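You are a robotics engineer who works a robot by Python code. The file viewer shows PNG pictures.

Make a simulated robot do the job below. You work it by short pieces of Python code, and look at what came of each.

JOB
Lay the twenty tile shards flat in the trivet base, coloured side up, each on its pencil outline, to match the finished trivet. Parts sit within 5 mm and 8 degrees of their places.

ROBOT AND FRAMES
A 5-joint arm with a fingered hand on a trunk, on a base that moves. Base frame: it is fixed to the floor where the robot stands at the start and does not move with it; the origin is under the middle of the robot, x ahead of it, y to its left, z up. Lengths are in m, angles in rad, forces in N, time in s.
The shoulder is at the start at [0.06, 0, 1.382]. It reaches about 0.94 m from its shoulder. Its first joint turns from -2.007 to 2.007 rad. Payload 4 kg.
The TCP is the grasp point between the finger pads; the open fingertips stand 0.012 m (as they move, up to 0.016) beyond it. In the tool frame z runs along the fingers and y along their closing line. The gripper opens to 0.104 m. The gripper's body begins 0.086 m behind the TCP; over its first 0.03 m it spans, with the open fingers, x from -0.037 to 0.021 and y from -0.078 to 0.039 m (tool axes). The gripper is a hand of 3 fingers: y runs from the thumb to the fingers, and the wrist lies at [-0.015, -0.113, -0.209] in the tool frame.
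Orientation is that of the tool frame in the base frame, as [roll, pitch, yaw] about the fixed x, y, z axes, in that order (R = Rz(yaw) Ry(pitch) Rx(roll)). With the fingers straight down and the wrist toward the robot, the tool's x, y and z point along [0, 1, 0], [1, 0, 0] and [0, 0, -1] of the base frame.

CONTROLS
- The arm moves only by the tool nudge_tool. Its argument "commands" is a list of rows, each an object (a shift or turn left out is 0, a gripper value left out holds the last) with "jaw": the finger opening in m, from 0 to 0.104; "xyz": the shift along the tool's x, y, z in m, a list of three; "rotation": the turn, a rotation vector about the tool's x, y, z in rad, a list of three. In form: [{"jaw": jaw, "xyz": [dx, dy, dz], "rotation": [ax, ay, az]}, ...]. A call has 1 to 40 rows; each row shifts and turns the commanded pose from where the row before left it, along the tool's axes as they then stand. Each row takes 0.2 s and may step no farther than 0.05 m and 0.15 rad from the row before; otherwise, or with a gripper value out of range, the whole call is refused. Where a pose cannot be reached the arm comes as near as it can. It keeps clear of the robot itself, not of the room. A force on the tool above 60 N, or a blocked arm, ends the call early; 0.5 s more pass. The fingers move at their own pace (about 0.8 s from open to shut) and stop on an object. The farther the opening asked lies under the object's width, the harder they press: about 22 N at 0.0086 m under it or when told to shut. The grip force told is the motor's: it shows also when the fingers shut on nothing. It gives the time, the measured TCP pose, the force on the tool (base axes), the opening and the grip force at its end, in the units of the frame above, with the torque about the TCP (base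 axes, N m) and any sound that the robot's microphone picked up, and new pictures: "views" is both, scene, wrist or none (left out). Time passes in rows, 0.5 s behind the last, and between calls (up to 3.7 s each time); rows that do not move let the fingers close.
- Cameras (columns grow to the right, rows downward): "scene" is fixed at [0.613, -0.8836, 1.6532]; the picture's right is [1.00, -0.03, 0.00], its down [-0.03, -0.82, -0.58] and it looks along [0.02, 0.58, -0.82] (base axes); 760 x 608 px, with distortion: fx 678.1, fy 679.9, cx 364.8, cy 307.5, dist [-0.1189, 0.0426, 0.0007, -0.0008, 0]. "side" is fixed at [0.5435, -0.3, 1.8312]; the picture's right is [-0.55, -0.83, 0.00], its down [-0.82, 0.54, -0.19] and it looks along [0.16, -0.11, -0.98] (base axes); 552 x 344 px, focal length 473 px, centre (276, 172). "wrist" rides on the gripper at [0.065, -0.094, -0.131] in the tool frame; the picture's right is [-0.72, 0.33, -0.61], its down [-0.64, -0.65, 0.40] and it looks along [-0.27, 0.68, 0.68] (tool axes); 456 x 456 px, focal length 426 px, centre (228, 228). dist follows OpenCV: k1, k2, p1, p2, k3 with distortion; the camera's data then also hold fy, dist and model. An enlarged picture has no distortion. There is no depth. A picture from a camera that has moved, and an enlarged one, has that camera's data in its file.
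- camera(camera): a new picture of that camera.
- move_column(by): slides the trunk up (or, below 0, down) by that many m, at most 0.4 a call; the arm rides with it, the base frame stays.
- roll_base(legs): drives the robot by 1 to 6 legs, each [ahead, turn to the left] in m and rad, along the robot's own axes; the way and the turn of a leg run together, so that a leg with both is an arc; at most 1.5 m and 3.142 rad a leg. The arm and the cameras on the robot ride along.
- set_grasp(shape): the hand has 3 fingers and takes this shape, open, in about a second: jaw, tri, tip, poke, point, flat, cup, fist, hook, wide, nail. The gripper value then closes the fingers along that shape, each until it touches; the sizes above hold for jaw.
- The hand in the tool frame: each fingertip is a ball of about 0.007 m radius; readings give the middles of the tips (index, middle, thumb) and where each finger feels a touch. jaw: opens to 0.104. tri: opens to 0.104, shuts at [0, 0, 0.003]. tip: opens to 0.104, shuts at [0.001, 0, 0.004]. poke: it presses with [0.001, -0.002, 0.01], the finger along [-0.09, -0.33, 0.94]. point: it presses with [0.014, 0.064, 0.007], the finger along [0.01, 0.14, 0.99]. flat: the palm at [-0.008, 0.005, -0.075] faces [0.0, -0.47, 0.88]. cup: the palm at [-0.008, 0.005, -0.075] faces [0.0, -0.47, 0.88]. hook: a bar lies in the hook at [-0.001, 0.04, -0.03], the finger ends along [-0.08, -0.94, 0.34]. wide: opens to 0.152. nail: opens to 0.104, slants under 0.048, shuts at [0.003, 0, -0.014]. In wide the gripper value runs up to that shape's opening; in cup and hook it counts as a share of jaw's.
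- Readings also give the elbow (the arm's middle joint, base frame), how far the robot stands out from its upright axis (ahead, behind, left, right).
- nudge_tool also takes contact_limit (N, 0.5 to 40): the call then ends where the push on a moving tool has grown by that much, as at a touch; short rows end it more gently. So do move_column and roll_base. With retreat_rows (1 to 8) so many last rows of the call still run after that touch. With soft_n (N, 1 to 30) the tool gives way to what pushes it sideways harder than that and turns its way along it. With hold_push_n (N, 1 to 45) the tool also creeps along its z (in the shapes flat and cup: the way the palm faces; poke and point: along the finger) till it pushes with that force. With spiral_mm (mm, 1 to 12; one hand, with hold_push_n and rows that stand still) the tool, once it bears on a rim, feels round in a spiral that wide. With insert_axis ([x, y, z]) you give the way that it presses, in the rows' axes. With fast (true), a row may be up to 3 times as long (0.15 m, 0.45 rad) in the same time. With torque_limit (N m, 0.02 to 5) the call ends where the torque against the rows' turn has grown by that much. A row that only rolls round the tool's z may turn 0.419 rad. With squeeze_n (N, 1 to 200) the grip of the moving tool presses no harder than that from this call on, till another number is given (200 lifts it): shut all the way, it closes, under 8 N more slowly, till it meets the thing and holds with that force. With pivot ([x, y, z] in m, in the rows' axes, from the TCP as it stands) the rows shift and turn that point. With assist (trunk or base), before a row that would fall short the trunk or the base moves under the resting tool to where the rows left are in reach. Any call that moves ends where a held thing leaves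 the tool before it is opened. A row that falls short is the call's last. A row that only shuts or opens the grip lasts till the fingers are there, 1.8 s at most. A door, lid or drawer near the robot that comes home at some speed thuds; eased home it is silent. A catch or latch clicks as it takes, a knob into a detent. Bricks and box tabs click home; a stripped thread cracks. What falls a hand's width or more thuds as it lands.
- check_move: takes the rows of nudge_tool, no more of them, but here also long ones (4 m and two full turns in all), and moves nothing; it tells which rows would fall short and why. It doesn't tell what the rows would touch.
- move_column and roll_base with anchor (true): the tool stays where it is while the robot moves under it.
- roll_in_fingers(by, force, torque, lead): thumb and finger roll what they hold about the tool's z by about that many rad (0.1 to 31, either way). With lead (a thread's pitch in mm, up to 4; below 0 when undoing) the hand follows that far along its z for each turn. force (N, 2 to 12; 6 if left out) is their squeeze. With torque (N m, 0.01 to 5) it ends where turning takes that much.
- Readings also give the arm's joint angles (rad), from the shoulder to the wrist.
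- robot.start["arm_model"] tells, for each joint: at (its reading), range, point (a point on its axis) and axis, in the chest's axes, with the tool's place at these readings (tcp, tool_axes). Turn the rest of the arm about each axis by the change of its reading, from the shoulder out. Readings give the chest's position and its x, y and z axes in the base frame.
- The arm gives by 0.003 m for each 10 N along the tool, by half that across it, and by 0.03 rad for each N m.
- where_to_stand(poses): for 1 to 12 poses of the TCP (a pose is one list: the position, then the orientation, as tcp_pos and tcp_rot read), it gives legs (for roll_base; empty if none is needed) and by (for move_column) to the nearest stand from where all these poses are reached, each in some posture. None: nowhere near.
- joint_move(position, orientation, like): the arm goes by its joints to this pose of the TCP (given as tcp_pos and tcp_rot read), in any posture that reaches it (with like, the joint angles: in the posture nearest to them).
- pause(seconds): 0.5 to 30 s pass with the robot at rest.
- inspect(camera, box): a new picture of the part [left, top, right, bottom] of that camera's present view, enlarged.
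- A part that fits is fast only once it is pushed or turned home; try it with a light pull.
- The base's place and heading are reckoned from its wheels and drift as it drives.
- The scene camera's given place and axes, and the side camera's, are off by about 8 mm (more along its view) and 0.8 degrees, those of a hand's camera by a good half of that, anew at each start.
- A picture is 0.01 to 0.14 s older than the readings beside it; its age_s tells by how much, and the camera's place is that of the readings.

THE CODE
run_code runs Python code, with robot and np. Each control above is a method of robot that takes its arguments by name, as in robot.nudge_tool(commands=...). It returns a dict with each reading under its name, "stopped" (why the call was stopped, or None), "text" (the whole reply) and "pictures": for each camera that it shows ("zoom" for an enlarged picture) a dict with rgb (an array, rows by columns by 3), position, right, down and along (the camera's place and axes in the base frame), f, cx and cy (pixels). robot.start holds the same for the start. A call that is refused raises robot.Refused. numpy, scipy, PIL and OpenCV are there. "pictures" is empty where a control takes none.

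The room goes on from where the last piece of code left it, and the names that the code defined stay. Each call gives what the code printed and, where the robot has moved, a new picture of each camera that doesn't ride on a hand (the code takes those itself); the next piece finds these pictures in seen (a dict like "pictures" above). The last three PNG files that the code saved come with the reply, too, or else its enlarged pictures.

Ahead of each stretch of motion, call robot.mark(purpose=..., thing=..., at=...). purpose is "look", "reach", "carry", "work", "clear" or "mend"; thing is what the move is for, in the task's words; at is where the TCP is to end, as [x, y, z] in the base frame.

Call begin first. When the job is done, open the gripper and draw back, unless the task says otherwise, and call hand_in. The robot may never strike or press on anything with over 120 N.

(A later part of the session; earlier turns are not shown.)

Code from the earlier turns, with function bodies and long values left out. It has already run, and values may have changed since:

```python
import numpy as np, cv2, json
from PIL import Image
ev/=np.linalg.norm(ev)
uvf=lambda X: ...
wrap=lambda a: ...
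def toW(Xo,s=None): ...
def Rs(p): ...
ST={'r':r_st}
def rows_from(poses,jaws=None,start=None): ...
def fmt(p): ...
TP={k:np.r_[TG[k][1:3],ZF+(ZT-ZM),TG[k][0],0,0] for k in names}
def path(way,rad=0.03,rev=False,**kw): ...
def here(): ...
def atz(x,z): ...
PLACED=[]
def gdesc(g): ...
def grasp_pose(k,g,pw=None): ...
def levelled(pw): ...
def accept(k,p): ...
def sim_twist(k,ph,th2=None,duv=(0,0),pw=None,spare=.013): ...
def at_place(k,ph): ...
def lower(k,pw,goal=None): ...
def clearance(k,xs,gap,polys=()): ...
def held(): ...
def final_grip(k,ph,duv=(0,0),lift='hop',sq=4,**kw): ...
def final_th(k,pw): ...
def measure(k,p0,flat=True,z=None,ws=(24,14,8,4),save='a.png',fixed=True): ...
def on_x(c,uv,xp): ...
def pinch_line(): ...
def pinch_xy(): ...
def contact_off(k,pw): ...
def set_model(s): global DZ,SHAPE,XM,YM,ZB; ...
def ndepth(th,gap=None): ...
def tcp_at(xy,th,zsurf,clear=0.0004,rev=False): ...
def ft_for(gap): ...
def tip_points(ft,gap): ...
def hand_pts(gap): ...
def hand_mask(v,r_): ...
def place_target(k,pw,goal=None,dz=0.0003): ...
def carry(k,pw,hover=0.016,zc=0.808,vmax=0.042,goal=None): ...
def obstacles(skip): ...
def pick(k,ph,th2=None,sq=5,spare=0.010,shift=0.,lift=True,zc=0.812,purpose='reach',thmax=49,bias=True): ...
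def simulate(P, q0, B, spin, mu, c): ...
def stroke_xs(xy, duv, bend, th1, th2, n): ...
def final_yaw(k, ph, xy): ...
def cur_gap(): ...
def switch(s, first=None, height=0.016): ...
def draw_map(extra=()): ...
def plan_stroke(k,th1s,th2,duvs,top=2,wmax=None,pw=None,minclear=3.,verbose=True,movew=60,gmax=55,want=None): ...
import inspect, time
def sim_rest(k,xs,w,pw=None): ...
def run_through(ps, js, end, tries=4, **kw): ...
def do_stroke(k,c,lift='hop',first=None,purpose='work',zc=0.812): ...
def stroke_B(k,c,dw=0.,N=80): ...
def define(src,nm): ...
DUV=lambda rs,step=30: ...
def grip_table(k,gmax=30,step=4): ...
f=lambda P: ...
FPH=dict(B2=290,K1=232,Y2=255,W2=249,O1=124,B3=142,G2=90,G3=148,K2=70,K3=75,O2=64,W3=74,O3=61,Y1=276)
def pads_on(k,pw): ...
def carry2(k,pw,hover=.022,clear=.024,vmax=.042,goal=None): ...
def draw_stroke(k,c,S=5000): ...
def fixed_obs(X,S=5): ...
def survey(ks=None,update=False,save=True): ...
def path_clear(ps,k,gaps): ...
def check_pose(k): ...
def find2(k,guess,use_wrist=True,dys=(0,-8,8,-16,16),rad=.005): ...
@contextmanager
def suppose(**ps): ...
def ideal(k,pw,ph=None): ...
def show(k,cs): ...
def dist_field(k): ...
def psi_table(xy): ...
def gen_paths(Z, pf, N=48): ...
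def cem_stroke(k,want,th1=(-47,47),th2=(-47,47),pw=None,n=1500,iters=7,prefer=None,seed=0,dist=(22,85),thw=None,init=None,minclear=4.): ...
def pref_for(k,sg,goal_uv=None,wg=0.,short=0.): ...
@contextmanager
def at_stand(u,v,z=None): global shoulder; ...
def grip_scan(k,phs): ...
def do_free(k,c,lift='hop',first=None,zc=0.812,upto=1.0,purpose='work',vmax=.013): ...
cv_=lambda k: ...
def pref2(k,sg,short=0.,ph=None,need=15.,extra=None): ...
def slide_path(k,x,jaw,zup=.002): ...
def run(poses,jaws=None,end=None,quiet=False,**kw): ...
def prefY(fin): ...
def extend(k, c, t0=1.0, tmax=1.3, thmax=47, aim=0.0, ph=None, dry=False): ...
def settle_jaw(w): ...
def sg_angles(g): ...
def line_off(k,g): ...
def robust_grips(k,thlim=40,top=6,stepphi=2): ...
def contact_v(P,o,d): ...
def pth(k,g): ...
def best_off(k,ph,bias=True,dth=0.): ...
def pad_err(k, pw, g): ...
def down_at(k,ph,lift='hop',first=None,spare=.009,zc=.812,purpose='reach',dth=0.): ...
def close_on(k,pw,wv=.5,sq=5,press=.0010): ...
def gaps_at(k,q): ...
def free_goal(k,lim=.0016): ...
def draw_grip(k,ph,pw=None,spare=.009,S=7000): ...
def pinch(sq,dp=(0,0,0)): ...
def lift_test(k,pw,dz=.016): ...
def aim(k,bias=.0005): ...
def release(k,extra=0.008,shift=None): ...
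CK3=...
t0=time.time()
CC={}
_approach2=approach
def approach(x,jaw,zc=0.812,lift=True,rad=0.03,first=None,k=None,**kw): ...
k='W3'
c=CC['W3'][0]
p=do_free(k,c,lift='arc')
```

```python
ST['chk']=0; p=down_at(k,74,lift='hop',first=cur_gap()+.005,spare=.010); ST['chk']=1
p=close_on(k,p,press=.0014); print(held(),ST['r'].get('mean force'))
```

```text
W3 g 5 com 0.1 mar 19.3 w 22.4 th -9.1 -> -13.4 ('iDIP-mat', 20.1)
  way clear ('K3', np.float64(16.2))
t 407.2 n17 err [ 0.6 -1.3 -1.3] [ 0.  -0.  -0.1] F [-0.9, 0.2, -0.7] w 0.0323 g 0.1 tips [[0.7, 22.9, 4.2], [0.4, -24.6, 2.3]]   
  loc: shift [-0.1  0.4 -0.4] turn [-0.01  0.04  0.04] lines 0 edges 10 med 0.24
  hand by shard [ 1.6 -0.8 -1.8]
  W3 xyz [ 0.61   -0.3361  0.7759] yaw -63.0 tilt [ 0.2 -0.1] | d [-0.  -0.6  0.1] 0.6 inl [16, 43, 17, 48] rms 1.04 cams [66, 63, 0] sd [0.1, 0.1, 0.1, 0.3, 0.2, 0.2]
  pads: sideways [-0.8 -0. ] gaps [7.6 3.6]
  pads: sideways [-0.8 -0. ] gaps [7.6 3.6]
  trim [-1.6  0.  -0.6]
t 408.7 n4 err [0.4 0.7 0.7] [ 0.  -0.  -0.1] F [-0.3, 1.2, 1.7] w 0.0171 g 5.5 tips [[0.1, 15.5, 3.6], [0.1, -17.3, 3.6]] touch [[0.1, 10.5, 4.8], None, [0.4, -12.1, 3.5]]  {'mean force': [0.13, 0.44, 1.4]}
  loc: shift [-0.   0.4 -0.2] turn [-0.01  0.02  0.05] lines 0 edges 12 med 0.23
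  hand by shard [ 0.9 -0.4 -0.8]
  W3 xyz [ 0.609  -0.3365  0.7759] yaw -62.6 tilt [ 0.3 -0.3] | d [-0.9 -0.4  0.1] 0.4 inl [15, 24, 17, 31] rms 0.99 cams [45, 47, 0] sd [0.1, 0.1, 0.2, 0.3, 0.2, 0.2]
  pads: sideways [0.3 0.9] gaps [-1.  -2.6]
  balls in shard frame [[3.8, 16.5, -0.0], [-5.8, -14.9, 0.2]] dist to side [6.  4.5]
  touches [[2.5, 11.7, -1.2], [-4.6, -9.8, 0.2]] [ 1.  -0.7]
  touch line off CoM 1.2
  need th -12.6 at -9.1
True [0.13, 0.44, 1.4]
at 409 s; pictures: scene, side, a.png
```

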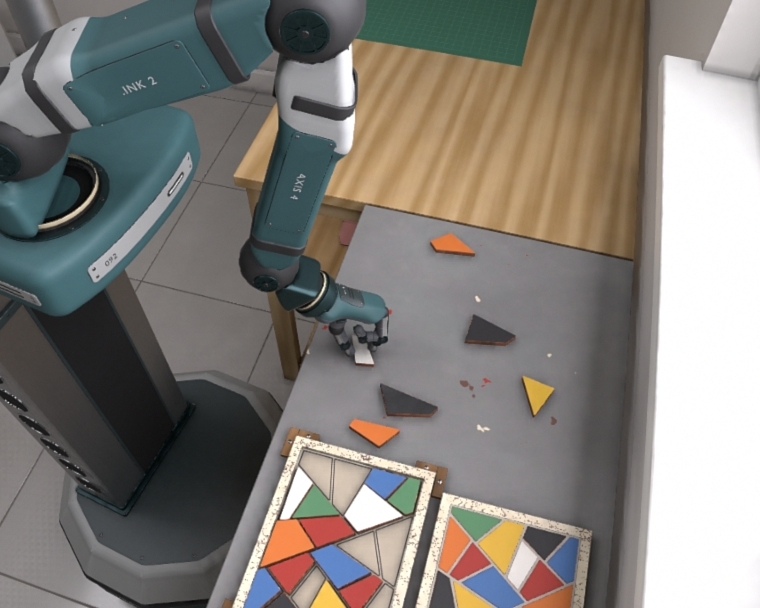

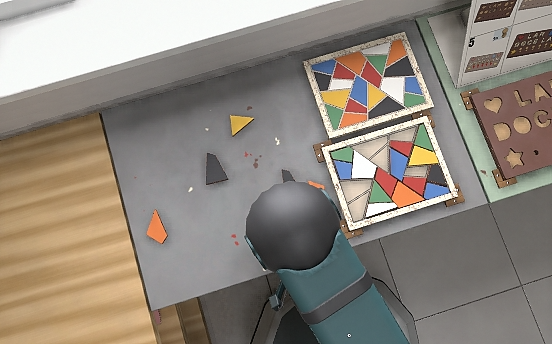

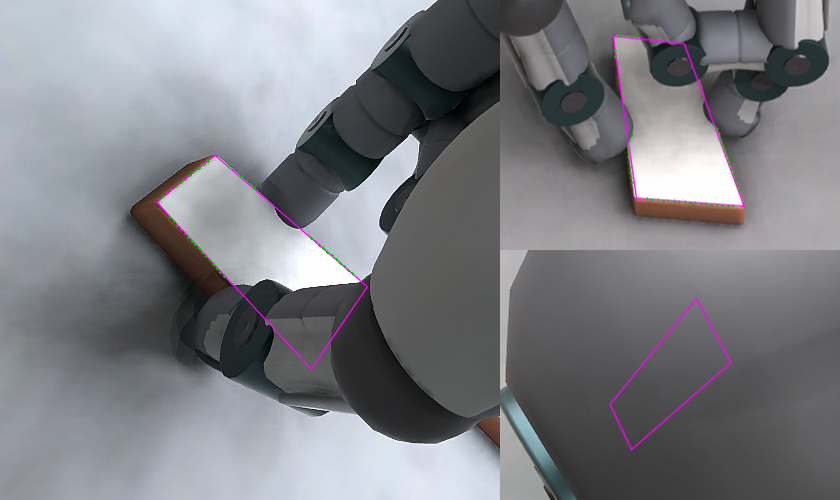

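```python
S_=survey(list(PLACED))
for j in PLACED: print(j,'off place',np.round((S_[j]-TP[j])[:2]*1e3,1),'%.1f'%np.degrees(wrap(S_[j][3]-TP[j][3])),end=' | ')
import shutil; shutil.copy('a.png','c.png')
p1=lift_test(k,p,.017)
```

```text
W1 d [-0.  0.] -0.3 [46, 25, 58, 61] [121, 69] 0.76
R3 d [0.1 0.3] -0.3 [11, 42, 25, 34] [96, 53] 1.09
B1 d [-0.1  0. ] -0.1 [10, 22, 38, 41] [80, 48] 0.84
R1 d [0.3 0.1] -0.7 [17, 41, 7, 27] [82, 48] 1.08
R2 d [ 0.1 -0. ] -0.1 [25, 49, 22, 30] [103, 60] 0.98
G1 d [-0.2  0.1] -0.1 [29, 12, 40, 25, 5] [79, 47] 1.12
O1 d [-0.7 -0.2] -0.2 [17, 20, 59, 67] [121, 70] 1.03
B3 d [-0.3 -0.2] 0.2 [44, 56, 10, 52] [116, 64] 0.97
K1 d [-0.  0.] 1.0 [17, 6, 28, 33] [34, 51] 0.96
W2 d [-0.1 -0.1] -0.2 [10, 54, 26, 70] [100, 60] 0.91
G3 d [-0.1 -0. ] 0.3 [22, 49, 50] [98, 58] 0.78
G2 d [-0. -0.] 0.3 [2, 15, 16, 22] [0, 55] 0.6
Y2 d [-0.  -0.1] -0.0 [8, 17, 45, 50] [55, 65] 0.61
B2 d [ 0.1 -0.1] -0.9 [5, 12, 3, 36, 31] [73, 53] 0.87
W1 off place [-0.2  0. ] -1.3 | R3 off place [-0.8  0.5] -0.2 | B1 off place [-1.4 -1.4] -0.8 | R1 off place [-0.3 -0.5] -1.1 | R2 off place [-0.6 -0.1] -0.1 | G1 off place [-1.5 -0.5] 0.4 | O1 off place [-0.2  0.2] -0.1 | B3 off place [-0.8 -0.3] 0.9 | K1 off place [0.4 0.8] 1.4 | W2 off place [ 1.8 -2. ] 0.7 | G3 off place [ 1.1 -0.8] 0.2 | G2 off place [-1.5  0.6] 0.1 | Y2 off place [-1.9 -0.4] -1.1 | B2 off place [-1.8  1.1] -1.3 | t 410.8 n8 err [0.9 0.5 0.4] [ 0.  -0.  -0.1] F [-0.4, 0.7, 0.1] w 0.0171 g 4.9 tips [[0.1, 15.5, 3.6], [0.1, -17.3, 3.6]] touch [[-0.2, 10.6, 3.9], None, [0.4, -12.1, 3.7]]  
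  loc: shift [0.1 0.3 0.1] turn [-0.   -0.02  0.03] lines 0 edges 22 med 0.12
  hand by shard [ 0.3 -0.1  0.2]
  W3 xyz [ 0.609  -0.3364  0.7928] yaw -63.5 tilt [ 1.8 -2.8] | d [-0.   0.1 -0. ] -0.8 inl [15, 20, 17, 26] rms 0.49 cams [39, 48, 0] sd [0.1, 0.2, 0.2, 0.4, 1.0, 1.2]
  lowest over mat 15.9
  balls in shard frame [[3.1, 16.1, 0.4], [-6.0, -15.4, 2.1]] dist to side [5.5 5. ]
  touches [[2.1, 11.3, 0.4], [-4.9, -10.3, 1.7]] [ 0.6 -0.1]
  touch line off CoM 1.4
  pads: sideways [0.9 0.9] gaps [-1.6 -2. ]
at 411 s; pictures: scene, side, c.png, a.png
```

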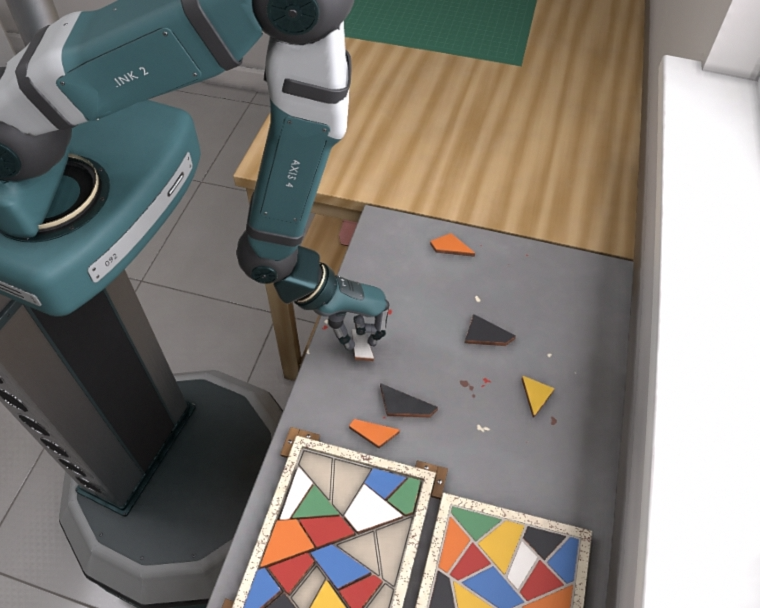

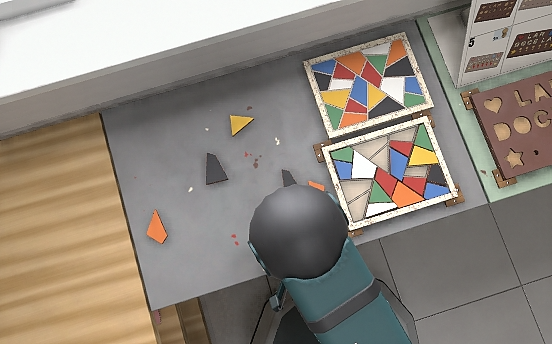

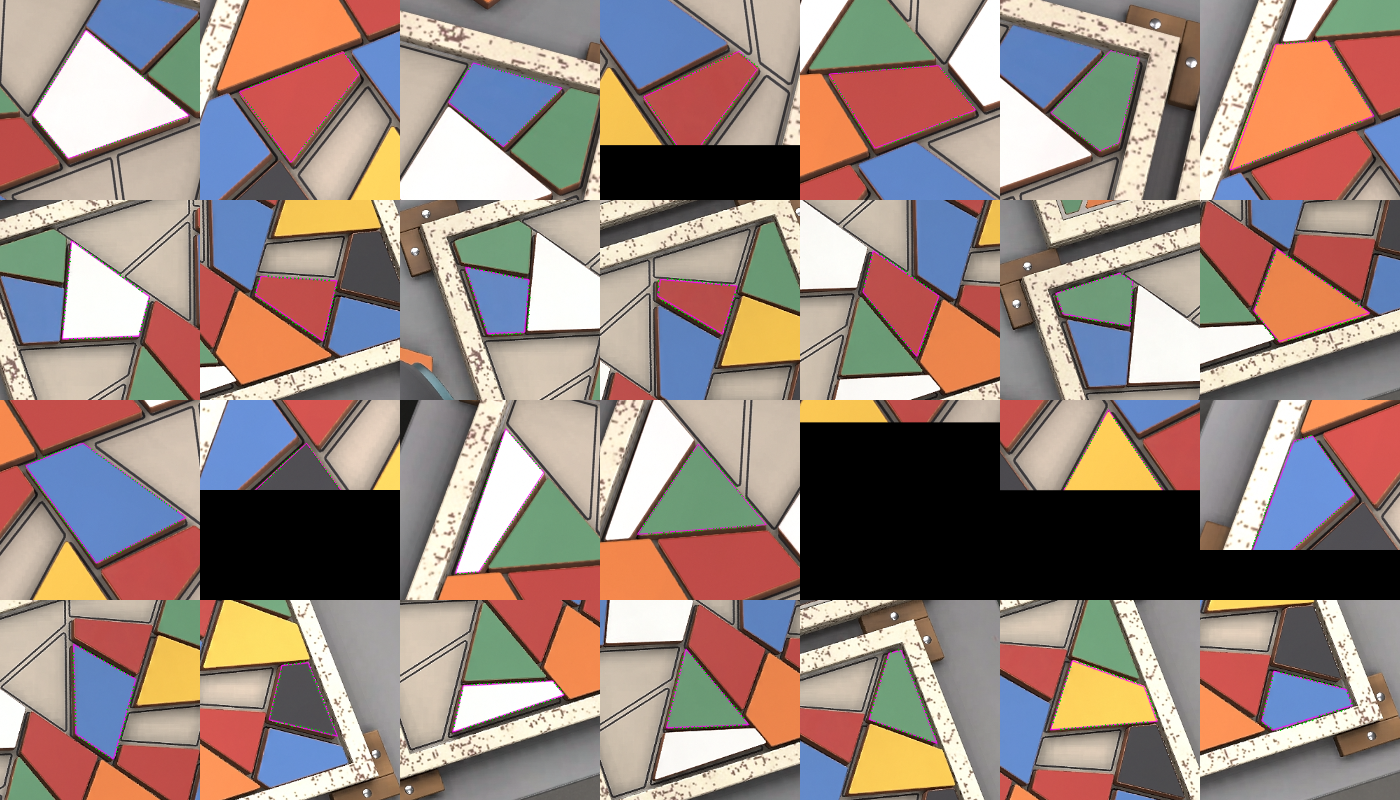

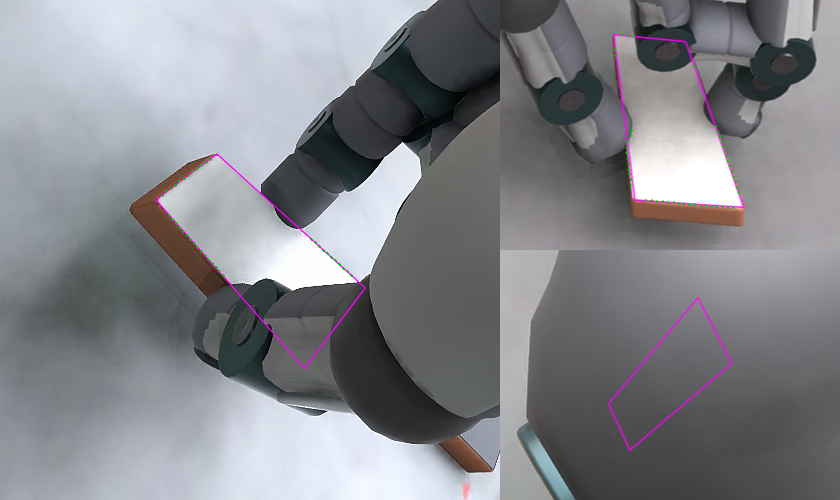

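```python
goal=aim(k,.0004)
p3=carry2(k,p1,hover=.018,clear=.030,goal=goal)
if p3 is not None: p4=lower(k,p3,goal); print({j:round(d*1e3,1) for j,d in gaps_at(k,levelled(p4)[0]).items()})
```

```text
goal shift [-0.4  0.3  0. ] {'K1': np.float64(3.2), 'Y2': np.float64(3.1), 'B3': np.float64(3.4), 'R3': np.float64(4.3)}
  swing -1.2, th -9.1 -> -13.1, z 0.7901 0.8042 0.8007
t 413.8 n14 err [ 0.9  0.5 -0.5] [ 0.1 -0.1 -0.1] F [0.1, 0.0, -0.1] w 0.0172 g 4.8 tips [[0.1, 15.5, 3.6], [0.1, -17.3, 3.6]] touch [[0.7, 11.0, 4.5], None, [-0.3, -12.2, 4.0]]  
  loc: shift [ 0.4 -0.4  0.1] turn [-0.04 -0.12 -0.07] lines 114 edges 277 med 0.39
  W3 xyz [ 0.5404 -0.6869  0.8032] yaw -109.1 tilt [-5.9 -0.2] | d [ 0.1 -1.  -0.4] -1.4 inl [19, 16, 19, 35] rms 0.56 cams [42, 46, 12] sd [0.1, 0.1, 0.2, 0.3, 0.6, 1.5]
  lowest over floor 14.6
  balls in shard frame [[1.9, 16.1, 0.8], [-6.5, -15.6, 2.7]] dist to side [5.2 5.5]
  touches [[0.3, 11.8, 0.0], [-4.8, -10.8, 2.1]] [0.7 0.4]
  touch line off CoM 2.2
  swing 4.8 deg, th -13.1 -> -14.3, shift [-0.2  1.  -8.4] tips need [9.4 9.4] bottom over floor at release 9.0 mm
t 414.8 n3 err [ 0.8  0.  -0.8] [ 0.2 -0.  -0.2] F [0.6, -0.5, 0.6] w 0.0169 g 5.5 tips [[-0.3, 14.6, 3.6], [-0.9, -16.7, 2.3]] touch [[-0.6, 10.7, 3.7], None, [-1.2, -12.5, 4.4]]  
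  loc: shift [ 0.2 -0.2 -0.5] turn [ 0.09 -0.06 -0.16] lines 111 edges 278 med 0.40
  W3 xyz [ 0.5398 -0.6862  0.7945] yaw -105.1 tilt [-6.7  0.4] | d [-0.5 -0.1 -0.4] 2.4 inl [19, 15, 16, 38] rms 0.41 cams [46, 41, 10] sd [0.1, 0.1, 0.2, 0.3, 0.6, 1.1]
  held: off goal [-0.4 -0.   2.4] lowest 5.4
{'K1': np.float64(3.1), 'Y2': np.float64(1.9), 'B3': np.float64(3.9), 'R3': np.float64(3.7)}
at 415 s; pictures: scene, side, a.png
```

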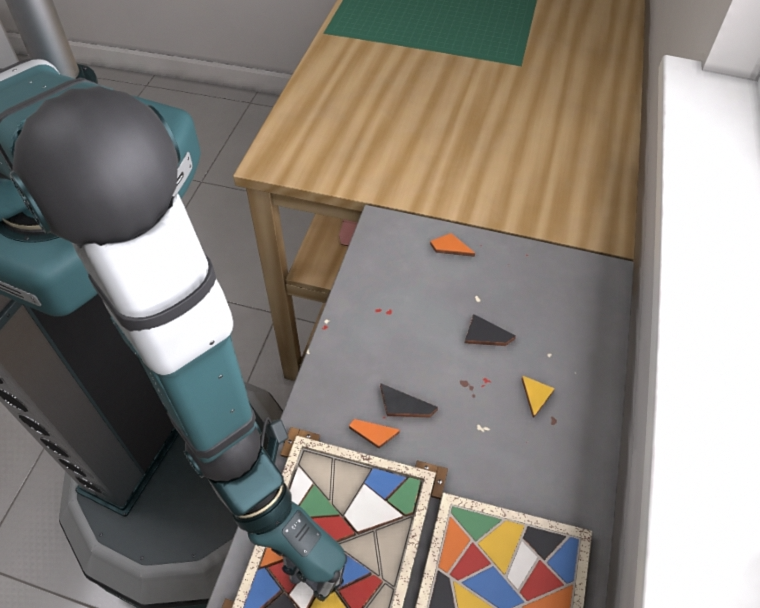

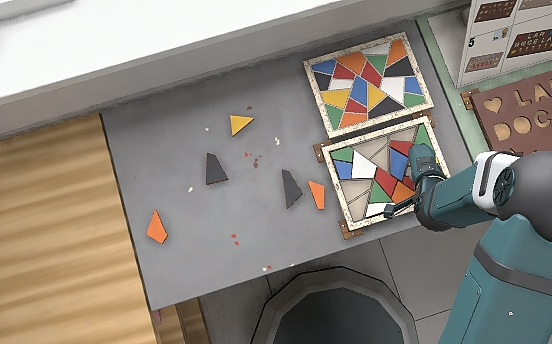

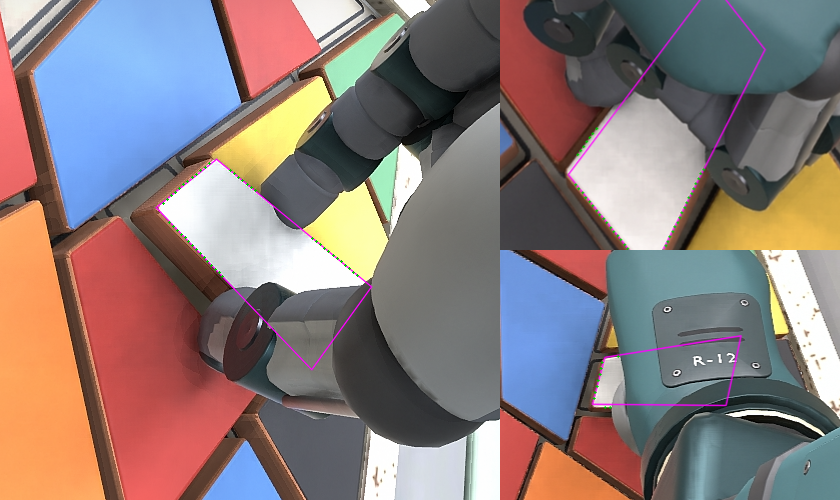

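```python
p4=lower(k,p4,goal); g_=gaps_at(k,levelled(p4)[0]); print({j:round(d*1e3,1) for j,d in g_.items()})
if min(g_.values())>.0018:
    p=release(k)
    if p is not None: accept(k,p)
```

```text
swing 5.9 deg, th -14.3 -> -12.4, shift [ 0.4 -0.2  0.5] tips need [9.3 9.2] bottom over floor at release 9.1 mm
t 415.5 n2 err [ 0.1 -0.8 -1.2] [ 0.   0.  -0.2] F [0.6, 0.5, 0.0] w 0.0172 g 4.8 tips [[-0.3, 14.6, 3.6], [-0.9, -17.4, 3.9]] touch [[0.4, 10.8, 4.6], None, [-0.2, -11.8, 4.0]]  
  loc: shift [-0.  -0.6 -0.8] turn [-0.03  0.03 -0.01] lines 114 edges 279 med 0.35
  W3 xyz [ 0.5401 -0.6863  0.7943] yaw -109.0 tilt [-5.3 -0.5] | d [-0.1 -0.2 -0.5] -1.4 inl [19, 17, 16, 37] rms 0.47 cams [48, 41, 12] sd [0.1, 0.1, 0.2, 0.3, 0.6, 1.1]
  held: off goal [-0.1 -0.3 -1.4] lowest 6.1
{'K1': np.float64(2.6), 'Y2': np.float64(3.1), 'B3': np.float64(3.1), 'R3': np.float64(4.4)}
t 416.8 n1 err [ 0.1 -0.8 -1.1] [ 0. -0. -0.] F [-0.1, 0.7, 0.4] w 0.0275 g 0.2 tips [[0.6, 22.1, 3.9], [0.7, -22.5, 2.7]]   {'mean force': [-0.04, 0.16, -0.02]}
  loc: shift [-0.  -0.6 -0.8] turn [-0.03  0.02 -0.  ] lines 114 edges 278 med 0.35
  W3 xyz [ 0.5405 -0.6862  0.7851] yaw -108.0 tilt [-2.2 -1.6] | d [ 0.2 -0.2 -0.5] -0.3 inl [19, 20, 14, 51] rms 0.44 cams [62, 44, 16] sd [0.1, 0.1, 0.2, 0.3, 0.5, 0.9]
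  released: off [ 0.2 -0.2 -0.5] -0.3 deg
  loc: shift [-0.  -0.6 -0.8] turn [-0.03  0.02  0.  ] lines 114 edges 277 med 0.35
  W3 xyz [ 0.5405 -0.6856  0.7856] yaw -106.8 tilt [-0.1 -0.1] | d [0.1 0.7 0. ] 1.2 inl [18, 24, 0, 51] rms 0.77 cams [61, 44, 15] sd [0.1, 0.2, 0.2, 0.3, 0.2, 0.2]
W3 placed, off [0.2 0.5] mm 0.9 deg 15
at 417 s; pictures: scene, side, a.png
```

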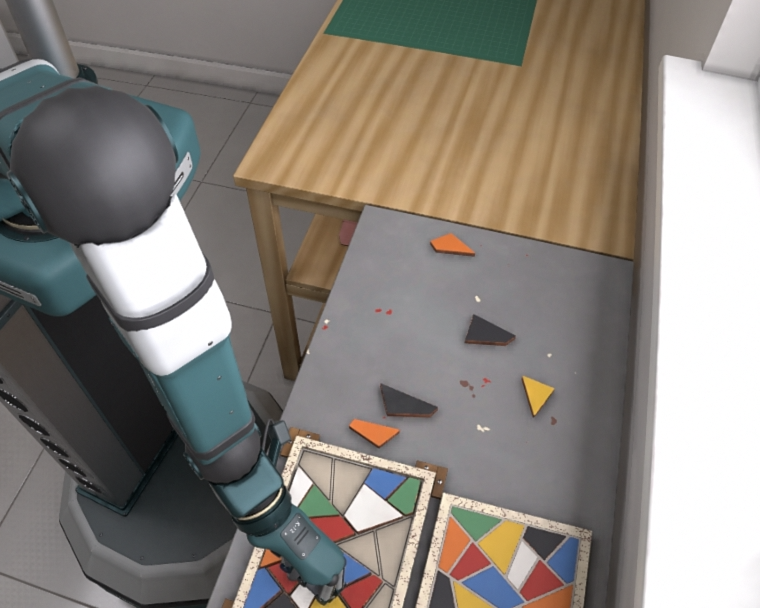

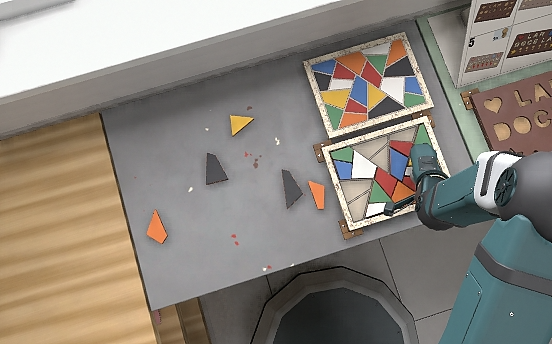

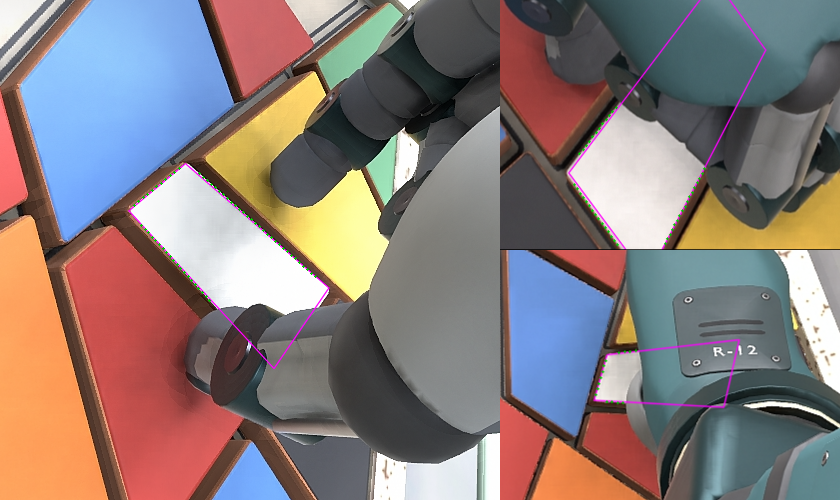

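```python
t0=time.time()
for j,w_,sh in(('K3',-68,-15),('O2',-72,-9)):
    CC[j]=[c for s in(0,1,2) for c in cem_stroke(j,w_,th1=(-47,0),th2=(-10,47),seed=s,prefer=pref2(j,-1,short=sh,need=20),dist=(30,80),minclear=4.5,iters=7,far=85)[:1]]; show(j,CC[j])
Image.fromarray(cv2.resize(np.vstack([np.hstack([draw_stroke(j,(CC[j]*3)[i],3300) if CC[j] else np.zeros((800,900,3),np.uint8) for i in(0,1,2)]) for j in('K3','O2')]),None,fx=.55,fy=.55,interpolation=cv2.INTER_AREA)).save('a.png'); print(time.time()-t0)
```

```text
K3 th -20>47 duv [ 35. 106.] bend -117 w 50 rot [-76. -75. -78. -75. -77. -75. -76. -77. -74.] spread 1.4 score -19 ('mPIP-cleat', 5.4) end [0.404 0.256]
  K3 th -19>45 duv [ 37. 105.] bend -116 w 49 rot [-76. -74. -78. -75. -77. -75. -76. -77. -74.] spread 1.4 score -19 ('mPIP-cleat', 7.0) end [0.405 0.257]
  K3 th -20>47 duv [ 33. 106.] bend -114 w 51 rot [-76. -74. -77. -76. -76. -75. -76. -76. -74.] spread 2.0 score -19 ('mPIP-cleat', 7.1) end [0.402 0.258]
  K3 th -18>47 duv [ 31. 106.] bend -120 w 48 rot [-75. -74. -77. -75. -77. -74. -75. -77. -73.] spread 1.2 score -19 ('mPIP-cleat', 8.9) end [0.401 0.257]
     -> [0.404 0.256] yaw -75 ideal -60
     -> [0.402 0.258] yaw -75 ideal -59
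  O2 th -10>24 duv [-42. -55.] bend -24 w 42 rot [-25. -20. -25. -28. -29. -24. -26. -24. -26.] spread 2.4 score -66 ('thumb-base', 5.9) end [0.397 0.102]
  O2 th -8>23 duv [-44. -61.] bend -27 w 38 rot [-24. -20. -25. -28. -29. -24. -24. -24. -24.] spread 1.8 score -66 ('shard-K3', 7.6) end [0.392 0.098]
  O2 th -9>31 duv [-86. -83.] bend -54 w 43 rot [-29. -27. -29. -32. -28. -28. -29. -28. -29.] spread 1.7 score -57 ('shard-K3', 8.0) end [0.351 0.072]
  O2 th -11>31 duv [-85. -82.] bend -51 w 42 rot [-30. -27. -30. -34. -30. -29. -30. -29. -30.] spread 1.8 score -57 ('shard-K3', 7.5) end [0.352 0.071]
  O2 th -12>34 duv [-55. -60.] bend -38 w 42 rot [-31. -27. -32. -34. -34. -31. -31. -31. -31.] spread 1.9 score -58 ('thumb-base', 8.0) end [0.382 0.091]
  O2 th -9>30 duv [-56. -58.] bend -44 w 43 rot [-29. -26. -29. -33. -32. -28. -30. -28. -30.] spread 1.9 score -58 ('shard-K3', 9.7) end [0.38 0.09]
     -> [0.397 0.102] yaw -25 ideal -62
     -> [0.351 0.072] yaw -29 ideal -54
     -> [0.382 0.091] yaw -31 ideal -60
187.72524237632751
at 417 s; pictures: a.png
```

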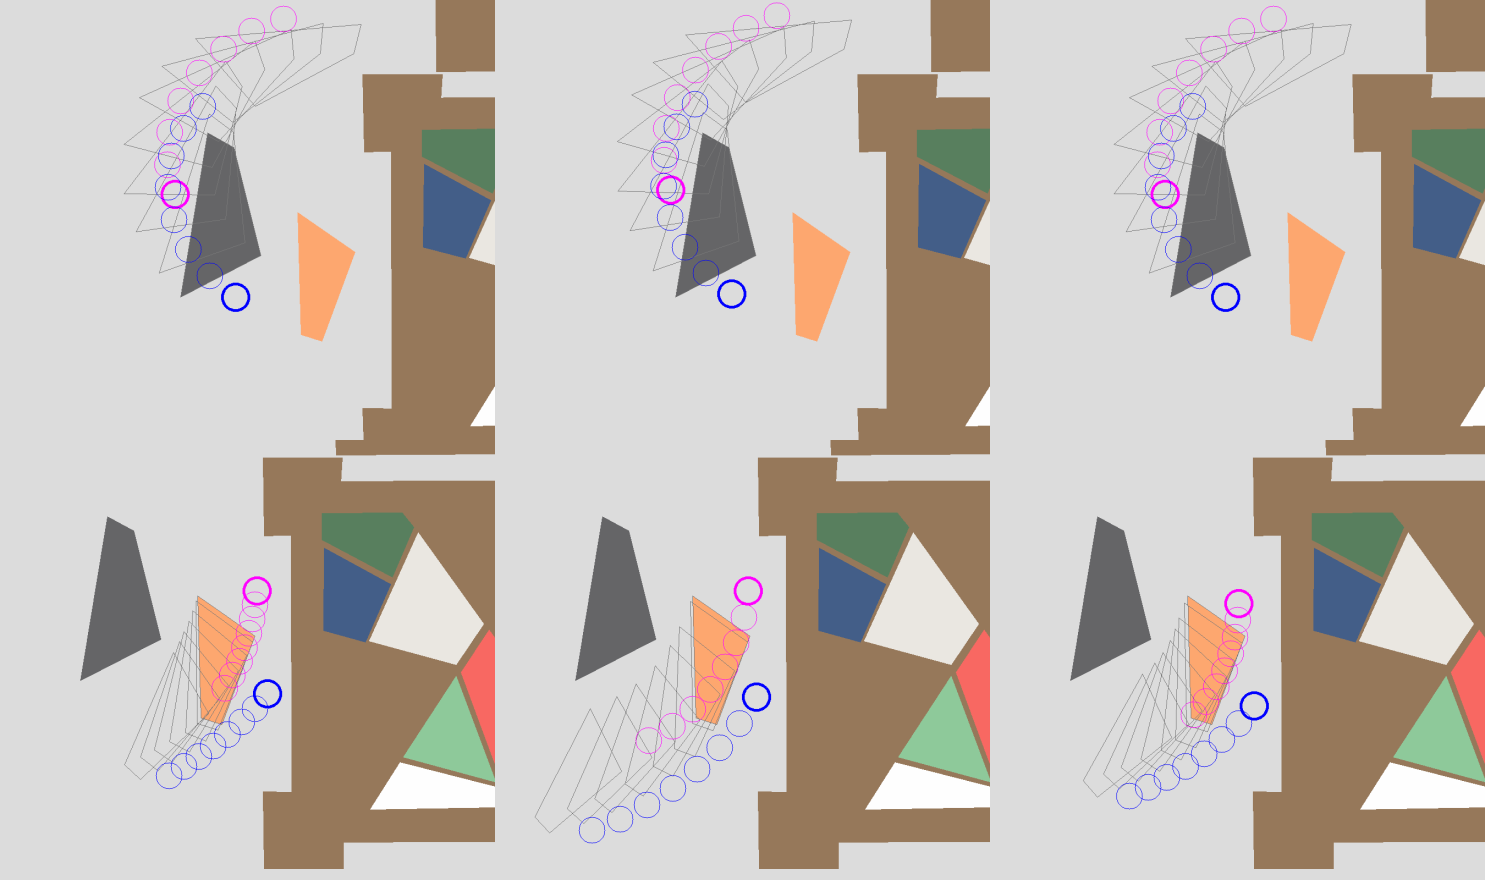

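```python
import inspect
k='K3'; ST['chk']=1
p=do_free('K3',CC['K3'][1],lift='arc')
print(fmt(p), ideal(k,p))
```

```text
check K3 0.1 mm -0.0 deg [41, 55, 13, 78]
  arc 0 way clear ('B1', np.float64(15.2))
t 419.7 n12 err [-0.9 -0.7  0.5] [0.  0.2 0.1] F [0.4, -0.2, 0.2] w 0.0496 g 0.0 tips [[0.0, 32.9, 3.9], [0.1, -32.5, 2.5]]   
  loc: shift [-0.2 -0.1  0.4] turn [0.   0.   0.09] lines 0 edges 34 med 0.24
t 423.8 n19 err [ 0.4 -1.1  0.4] [-0.1 -0.2 -0.1] F [0.0, 0.7, 1.3] w 0.0525 g 0.0 tips [[0.0, 32.9, 3.9], [0.0, -33.4, 2.9]] touch [None, None, [-4.2, -34.5, 10.0]]  
  expected xyz [ 0.749  -0.4825  0.7758] yaw -75.2 tilt [0. 0.]
  loc: shift [-0.2 -0.3 -0.2] turn [-0.    0.01 -0.01] lines 0 edges 7 med 0.45
 found K3 xyz [ 0.7464 -0.4853  0.7762] yaw -68.9 tilt [ 0.  -0.1] {'n': 219, 'inl': [52, 14, 9, 110], 'rms': 0.81, 'sd': [0.1, 0.1, 0.2, 0.2, 0.2, 0.2]}
xyz [ 0.7464 -0.4853  0.7758] yaw -68.9 tilt [0. 0.] -59.80003418589561
at 424 s; pictures: scene, side, a.png
```

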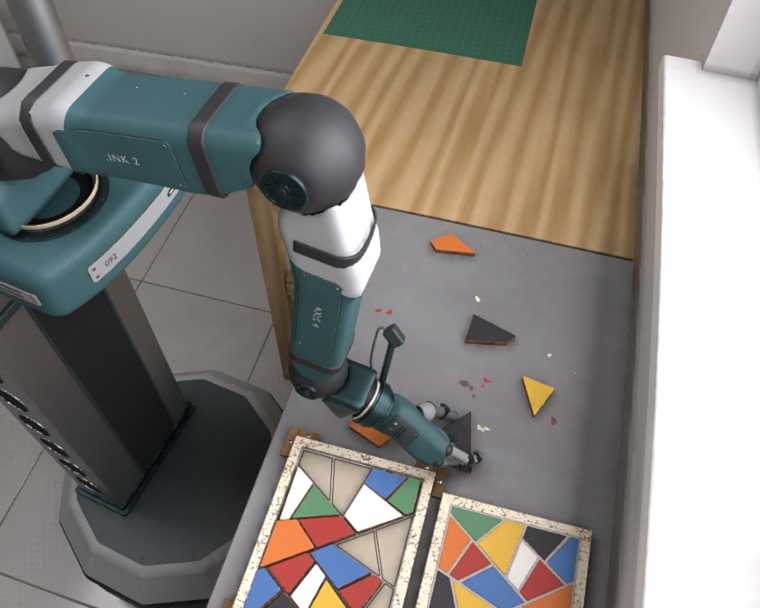

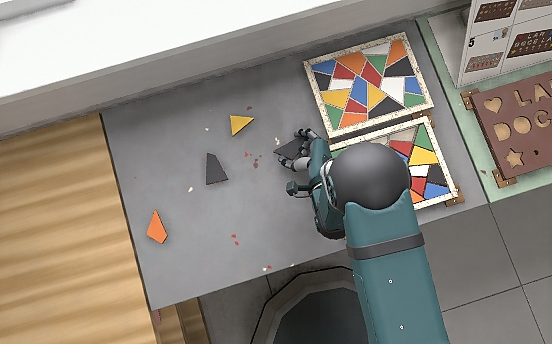

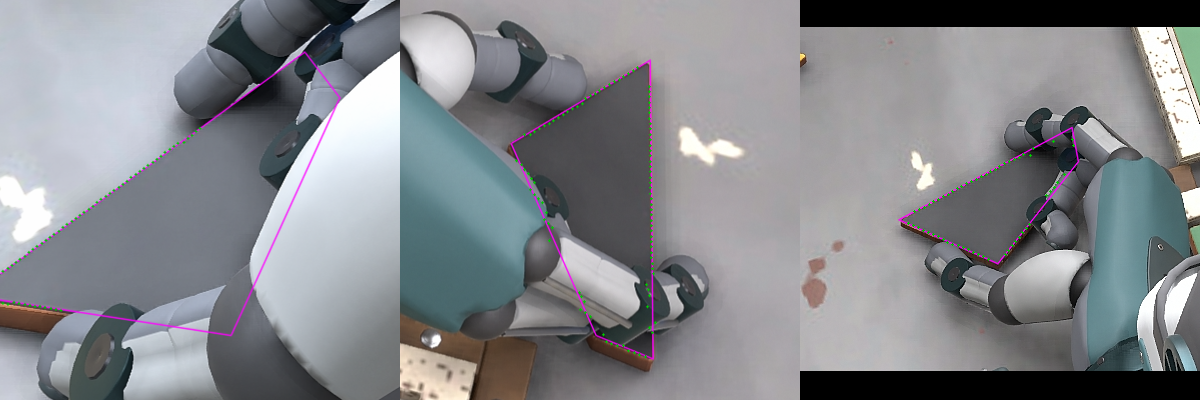

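```python
ST['comw']=1; g=best_off(k,75,False); ST['comw']=0; gap0=ST['gap']; ST['gap']=g['w']; x,xy=grasp_pose(k,g); print(gdesc(g),np.degrees(x[3]),pth(k,g),clearance(k,[x],g['w']+.009)); ST['gap']=gap0
```

```text
g 12 com 0.1 mar 21.2 w 32.7 -18.763747359317367 -27.058932373756953 [('iDIP-mat', 17.7), ('tIP-mat', 21.2)]
at 424 s; pictures: none, as the robot has not moved
```

```python
ST['chk']=0
p=down_at(k,75,lift='hop',first=cur_gap()+.005); ST['chk']=1
```

```text
K3 g 12 com 0.1 mar 21.2 w 32.7 th -18.8 -> -27.1 ('iDIP-mat', 18.1)
  way clear ('cleat', np.float64(22.5))
t 428.3 n19 err [ 0.2 -0.3  1.1] [ 0.2  0.2 -0.2] F [-0.4, 0.2, 0.1] w 0.0417 g 0.0 tips [[0.1, 27.1, 4.3], [0.4, -29.2, 3.2]]   
  loc: shift [ 0.2 -0.4  0.1] turn [ 0.    0.02 -0.04] lines 0 edges 33 med 0.50
  hand by shard [-0.  -0.5  0.3]
  K3 xyz [ 0.7462 -0.4858  0.7759] yaw -68.6 tilt [ 0.  -0.1] | d [-0.2 -0.5  0.1] 0.2 inl [62, 53, 17, 110] rms 0.72 cams [107, 124, 34] sd [0.1, 0.1, 0.1, 0.1, 0.2, 0.2]
  pads: sideways [-0.2  0.4] gaps [5.3 4.4]
at 428 s; pictures: scene, side, a.png
```

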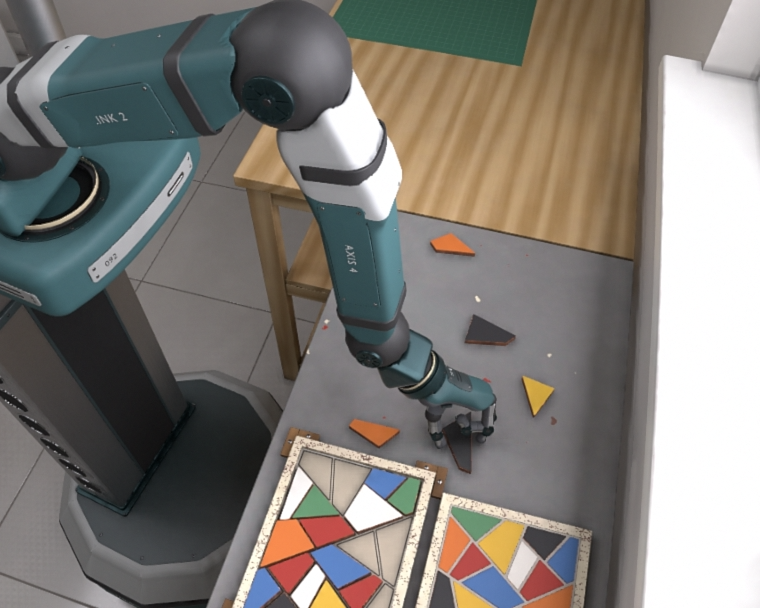

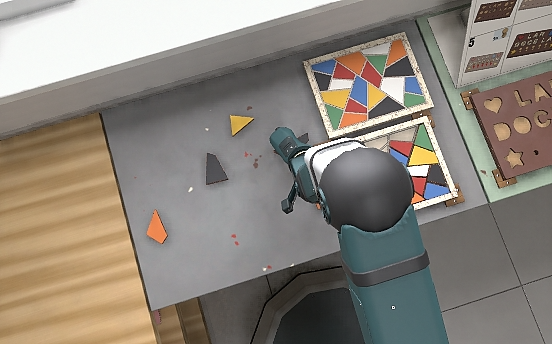

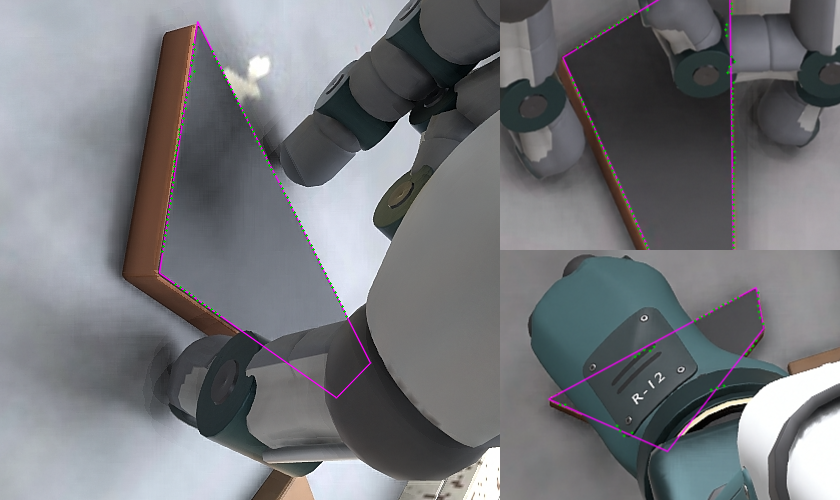

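```python
p=close_on(k,p,wv=.5,press=.0013)
```

```text
pads: sideways [-0.2  0.4] gaps [5.3 4.4]
  trim [-0.3 -0.1 -1.5]
t 429.8 n4 err [0.9 0.1 1.1] [ 0.2  0.2 -0.3] F [0.5, 0.3, 2.0] w 0.0316 g 5.2 tips [[-0.3, 22.0, 3.8], [-0.1, -22.1, 3.2]] touch [[1.3, 18.1, 5.7], None, [2.3, -17.9, 5.1]]  {'mean force': [-0.11, -0.15, 1.88]}
  loc: shift [ 0.3 -0.3  0.2] turn [ 0.01  0.02 -0.03] lines 0 edges 34 med 0.55
  hand by shard [ 0.7 -0.5 -0. ]
  K3 xyz [ 0.7474 -0.4848  0.7762] yaw -69.0 tilt [ 0.  -0.1] | d [1.1 1.1 0.3] -0.4 inl [63, 34, 17, 91] rms 0.68 cams [89, 108, 36] sd [0.1, 0.1, 0.1, 0.1, 0.2, 0.2]
  pads: sideways [-1.  -0.9] gaps [-0.7 -1.8]
  balls in shard frame [[8.2, 19.8, -0.2], [-3.6, -22.8, 0.4]] dist to side [6.6 5.4]
  touches [[6.3, 16.2, -2.5], [-4.1, -18.3, -2.2]] [2.6 0.9]
  touch line off CoM -1.4
  need th -27.3 at -18.8
at 430 s; pictures: scene, side, a.png
```

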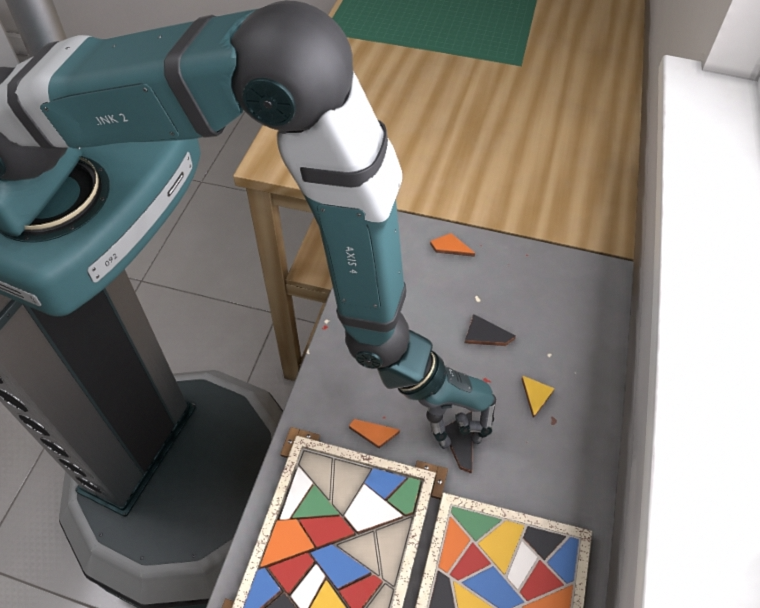

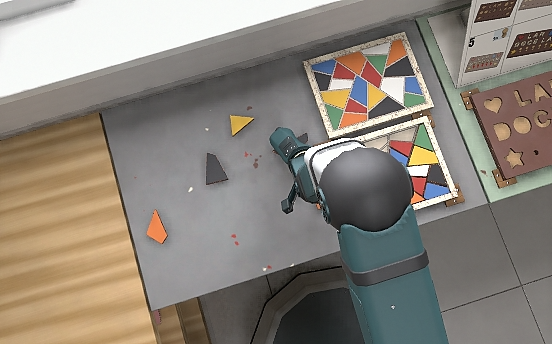

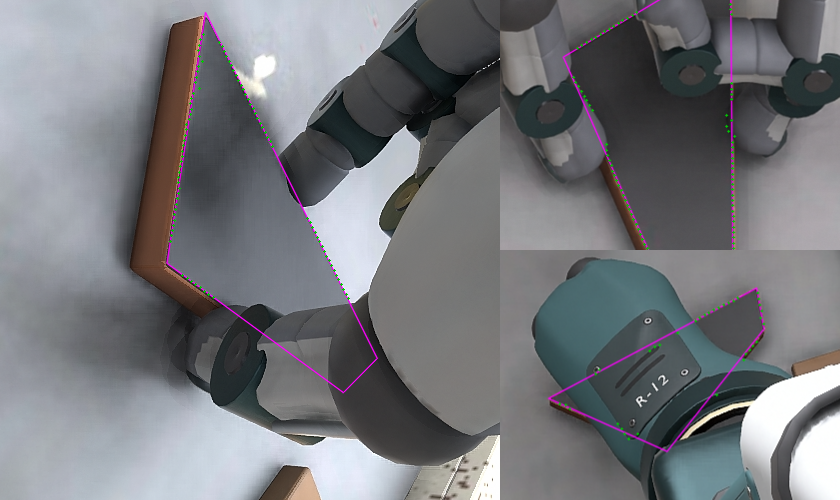

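```python
p1=lift_test(k,p,.017)
```

```text
t 431.7 n8 err [ 0.7 -0.2  0.3] [ 0.2  0.2 -0.3] F [0.1, -0.2, -0.7] w 0.0313 g 5.0 tips [[-0.3, 22.0, 3.8], [-0.1, -22.1, 3.2]] touch [[1.1, 17.5, 2.9], None, [1.2, -15.9, 3.0]]  
  loc: shift [-0.  -0.6 -0.4] turn [-0.02  0.05 -0.03] lines 0 edges 33 med 0.55
  hand by shard [ 0.6 -1.3 -0.8]
  K3 xyz [ 0.7467 -0.4851  0.7928] yaw -69.4 tilt [-0.3 -0. ] | d [-0.7 -0.4  0. ] -0.4 inl [63, 37, 17, 95] rms 0.72 cams [90, 111, 35] sd [0.1, 0.1, 0.1, 0.2, 0.2, 0.3]
  lowest over mat 16.8
  balls in shard frame [[8.6, 20.2, -0.6], [-2.8, -22.4, -0.1]] dist to side [7.1 5. ]
  touches [[5.9, 16.2, -0.2], [-2.5, -16.1, -0.3]] [ 2.4 -1.3]
  touch line off CoM -1.7
  pads: sideways [-1.3 -1.5] gaps [-0.2 -2.4]
at 432 s; pictures: scene, side, a.png
```

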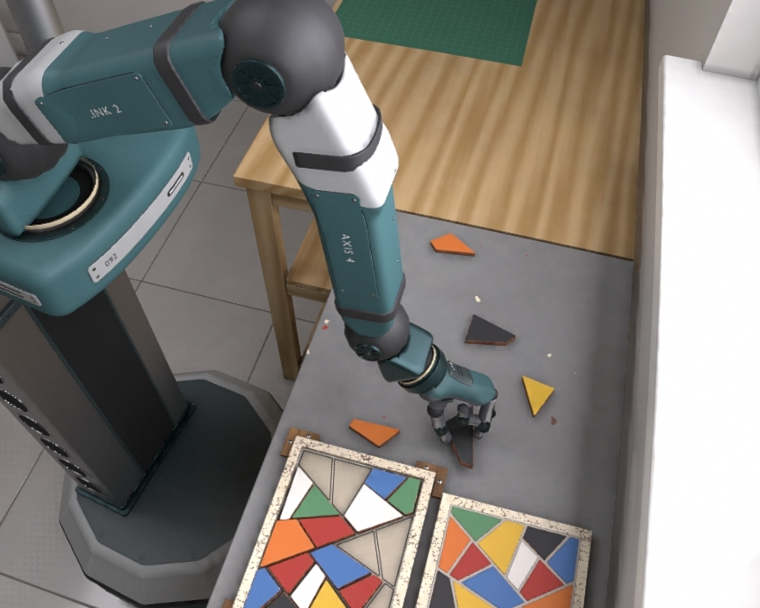

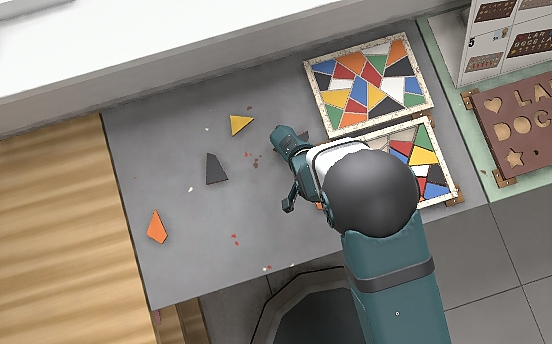

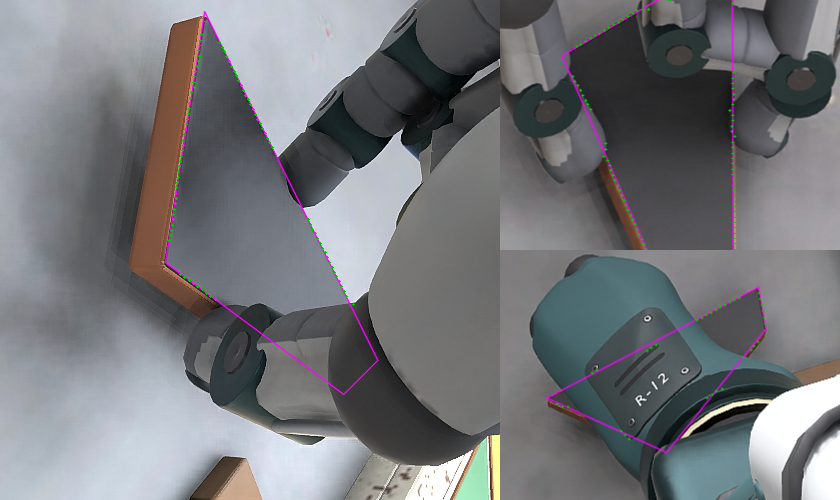

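```python
goal=aim(k); print(np.round((goal-TP[k])[:2]*1e3,1),np.degrees(goal[3]-TP[k][3]))
p3=carry2(k,p1,hover=.018,clear=.031,goal=goal)
```

```text
goal shift [-0.3 -0.2  0. ] {'G1': np.float64(3.8), 'Y1': np.float64(3.9), 'R1': np.float64(5.0), 'W1': np.float64(3.6), 'O2': np.float64(3.7), 'rim': np.float64(2.9)}
[ 0.2 -0.2] 0.0036889349096624886
  swing 0.3, th -18.8 -> -27.6, z 0.7892 0.8034 0.7999
t 434.0 n10 err [-0.1  0.5  0.8] [-0.3 -0.1 -0. ] F [-0.6, -0.2, -0.5] w 0.0313 g 4.8 tips [[-0.3, 22.0, 3.8], [-0.1, -22.1, 3.2]] touch [[0.1, 16.5, 3.5], None, [0.9, -15.9, 3.7]]  
  loc: shift [-0.7 -1.  -0.1] turn [-0.13  0.04 -0.  ] lines 53 edges 203 med 0.48
  K3 xyz [ 0.6448 -0.6346  0.8034] yaw -79.8 tilt [-9.2 -0.5] | d [-0.8 -0.4 -0.2] 0.4 inl [49, 45, 19, 92] rms 0.87 cams [85, 129, 50] sd [0.1, 0.1, 0.1, 0.2, 0.2, 0.3]
  lowest over floor 11.8
  balls in shard frame [[7.9, 20.1, -0.3], [-3.7, -22.5, 1.1]] dist to side [6.7 5.1]
  touches [[6.1, 14.9, -0.1], [-2.9, -16.3, 0.2]] [ 1.2 -1.1]
  touch line off CoM -1.8
at 434 s; pictures: scene, side, a.png
```

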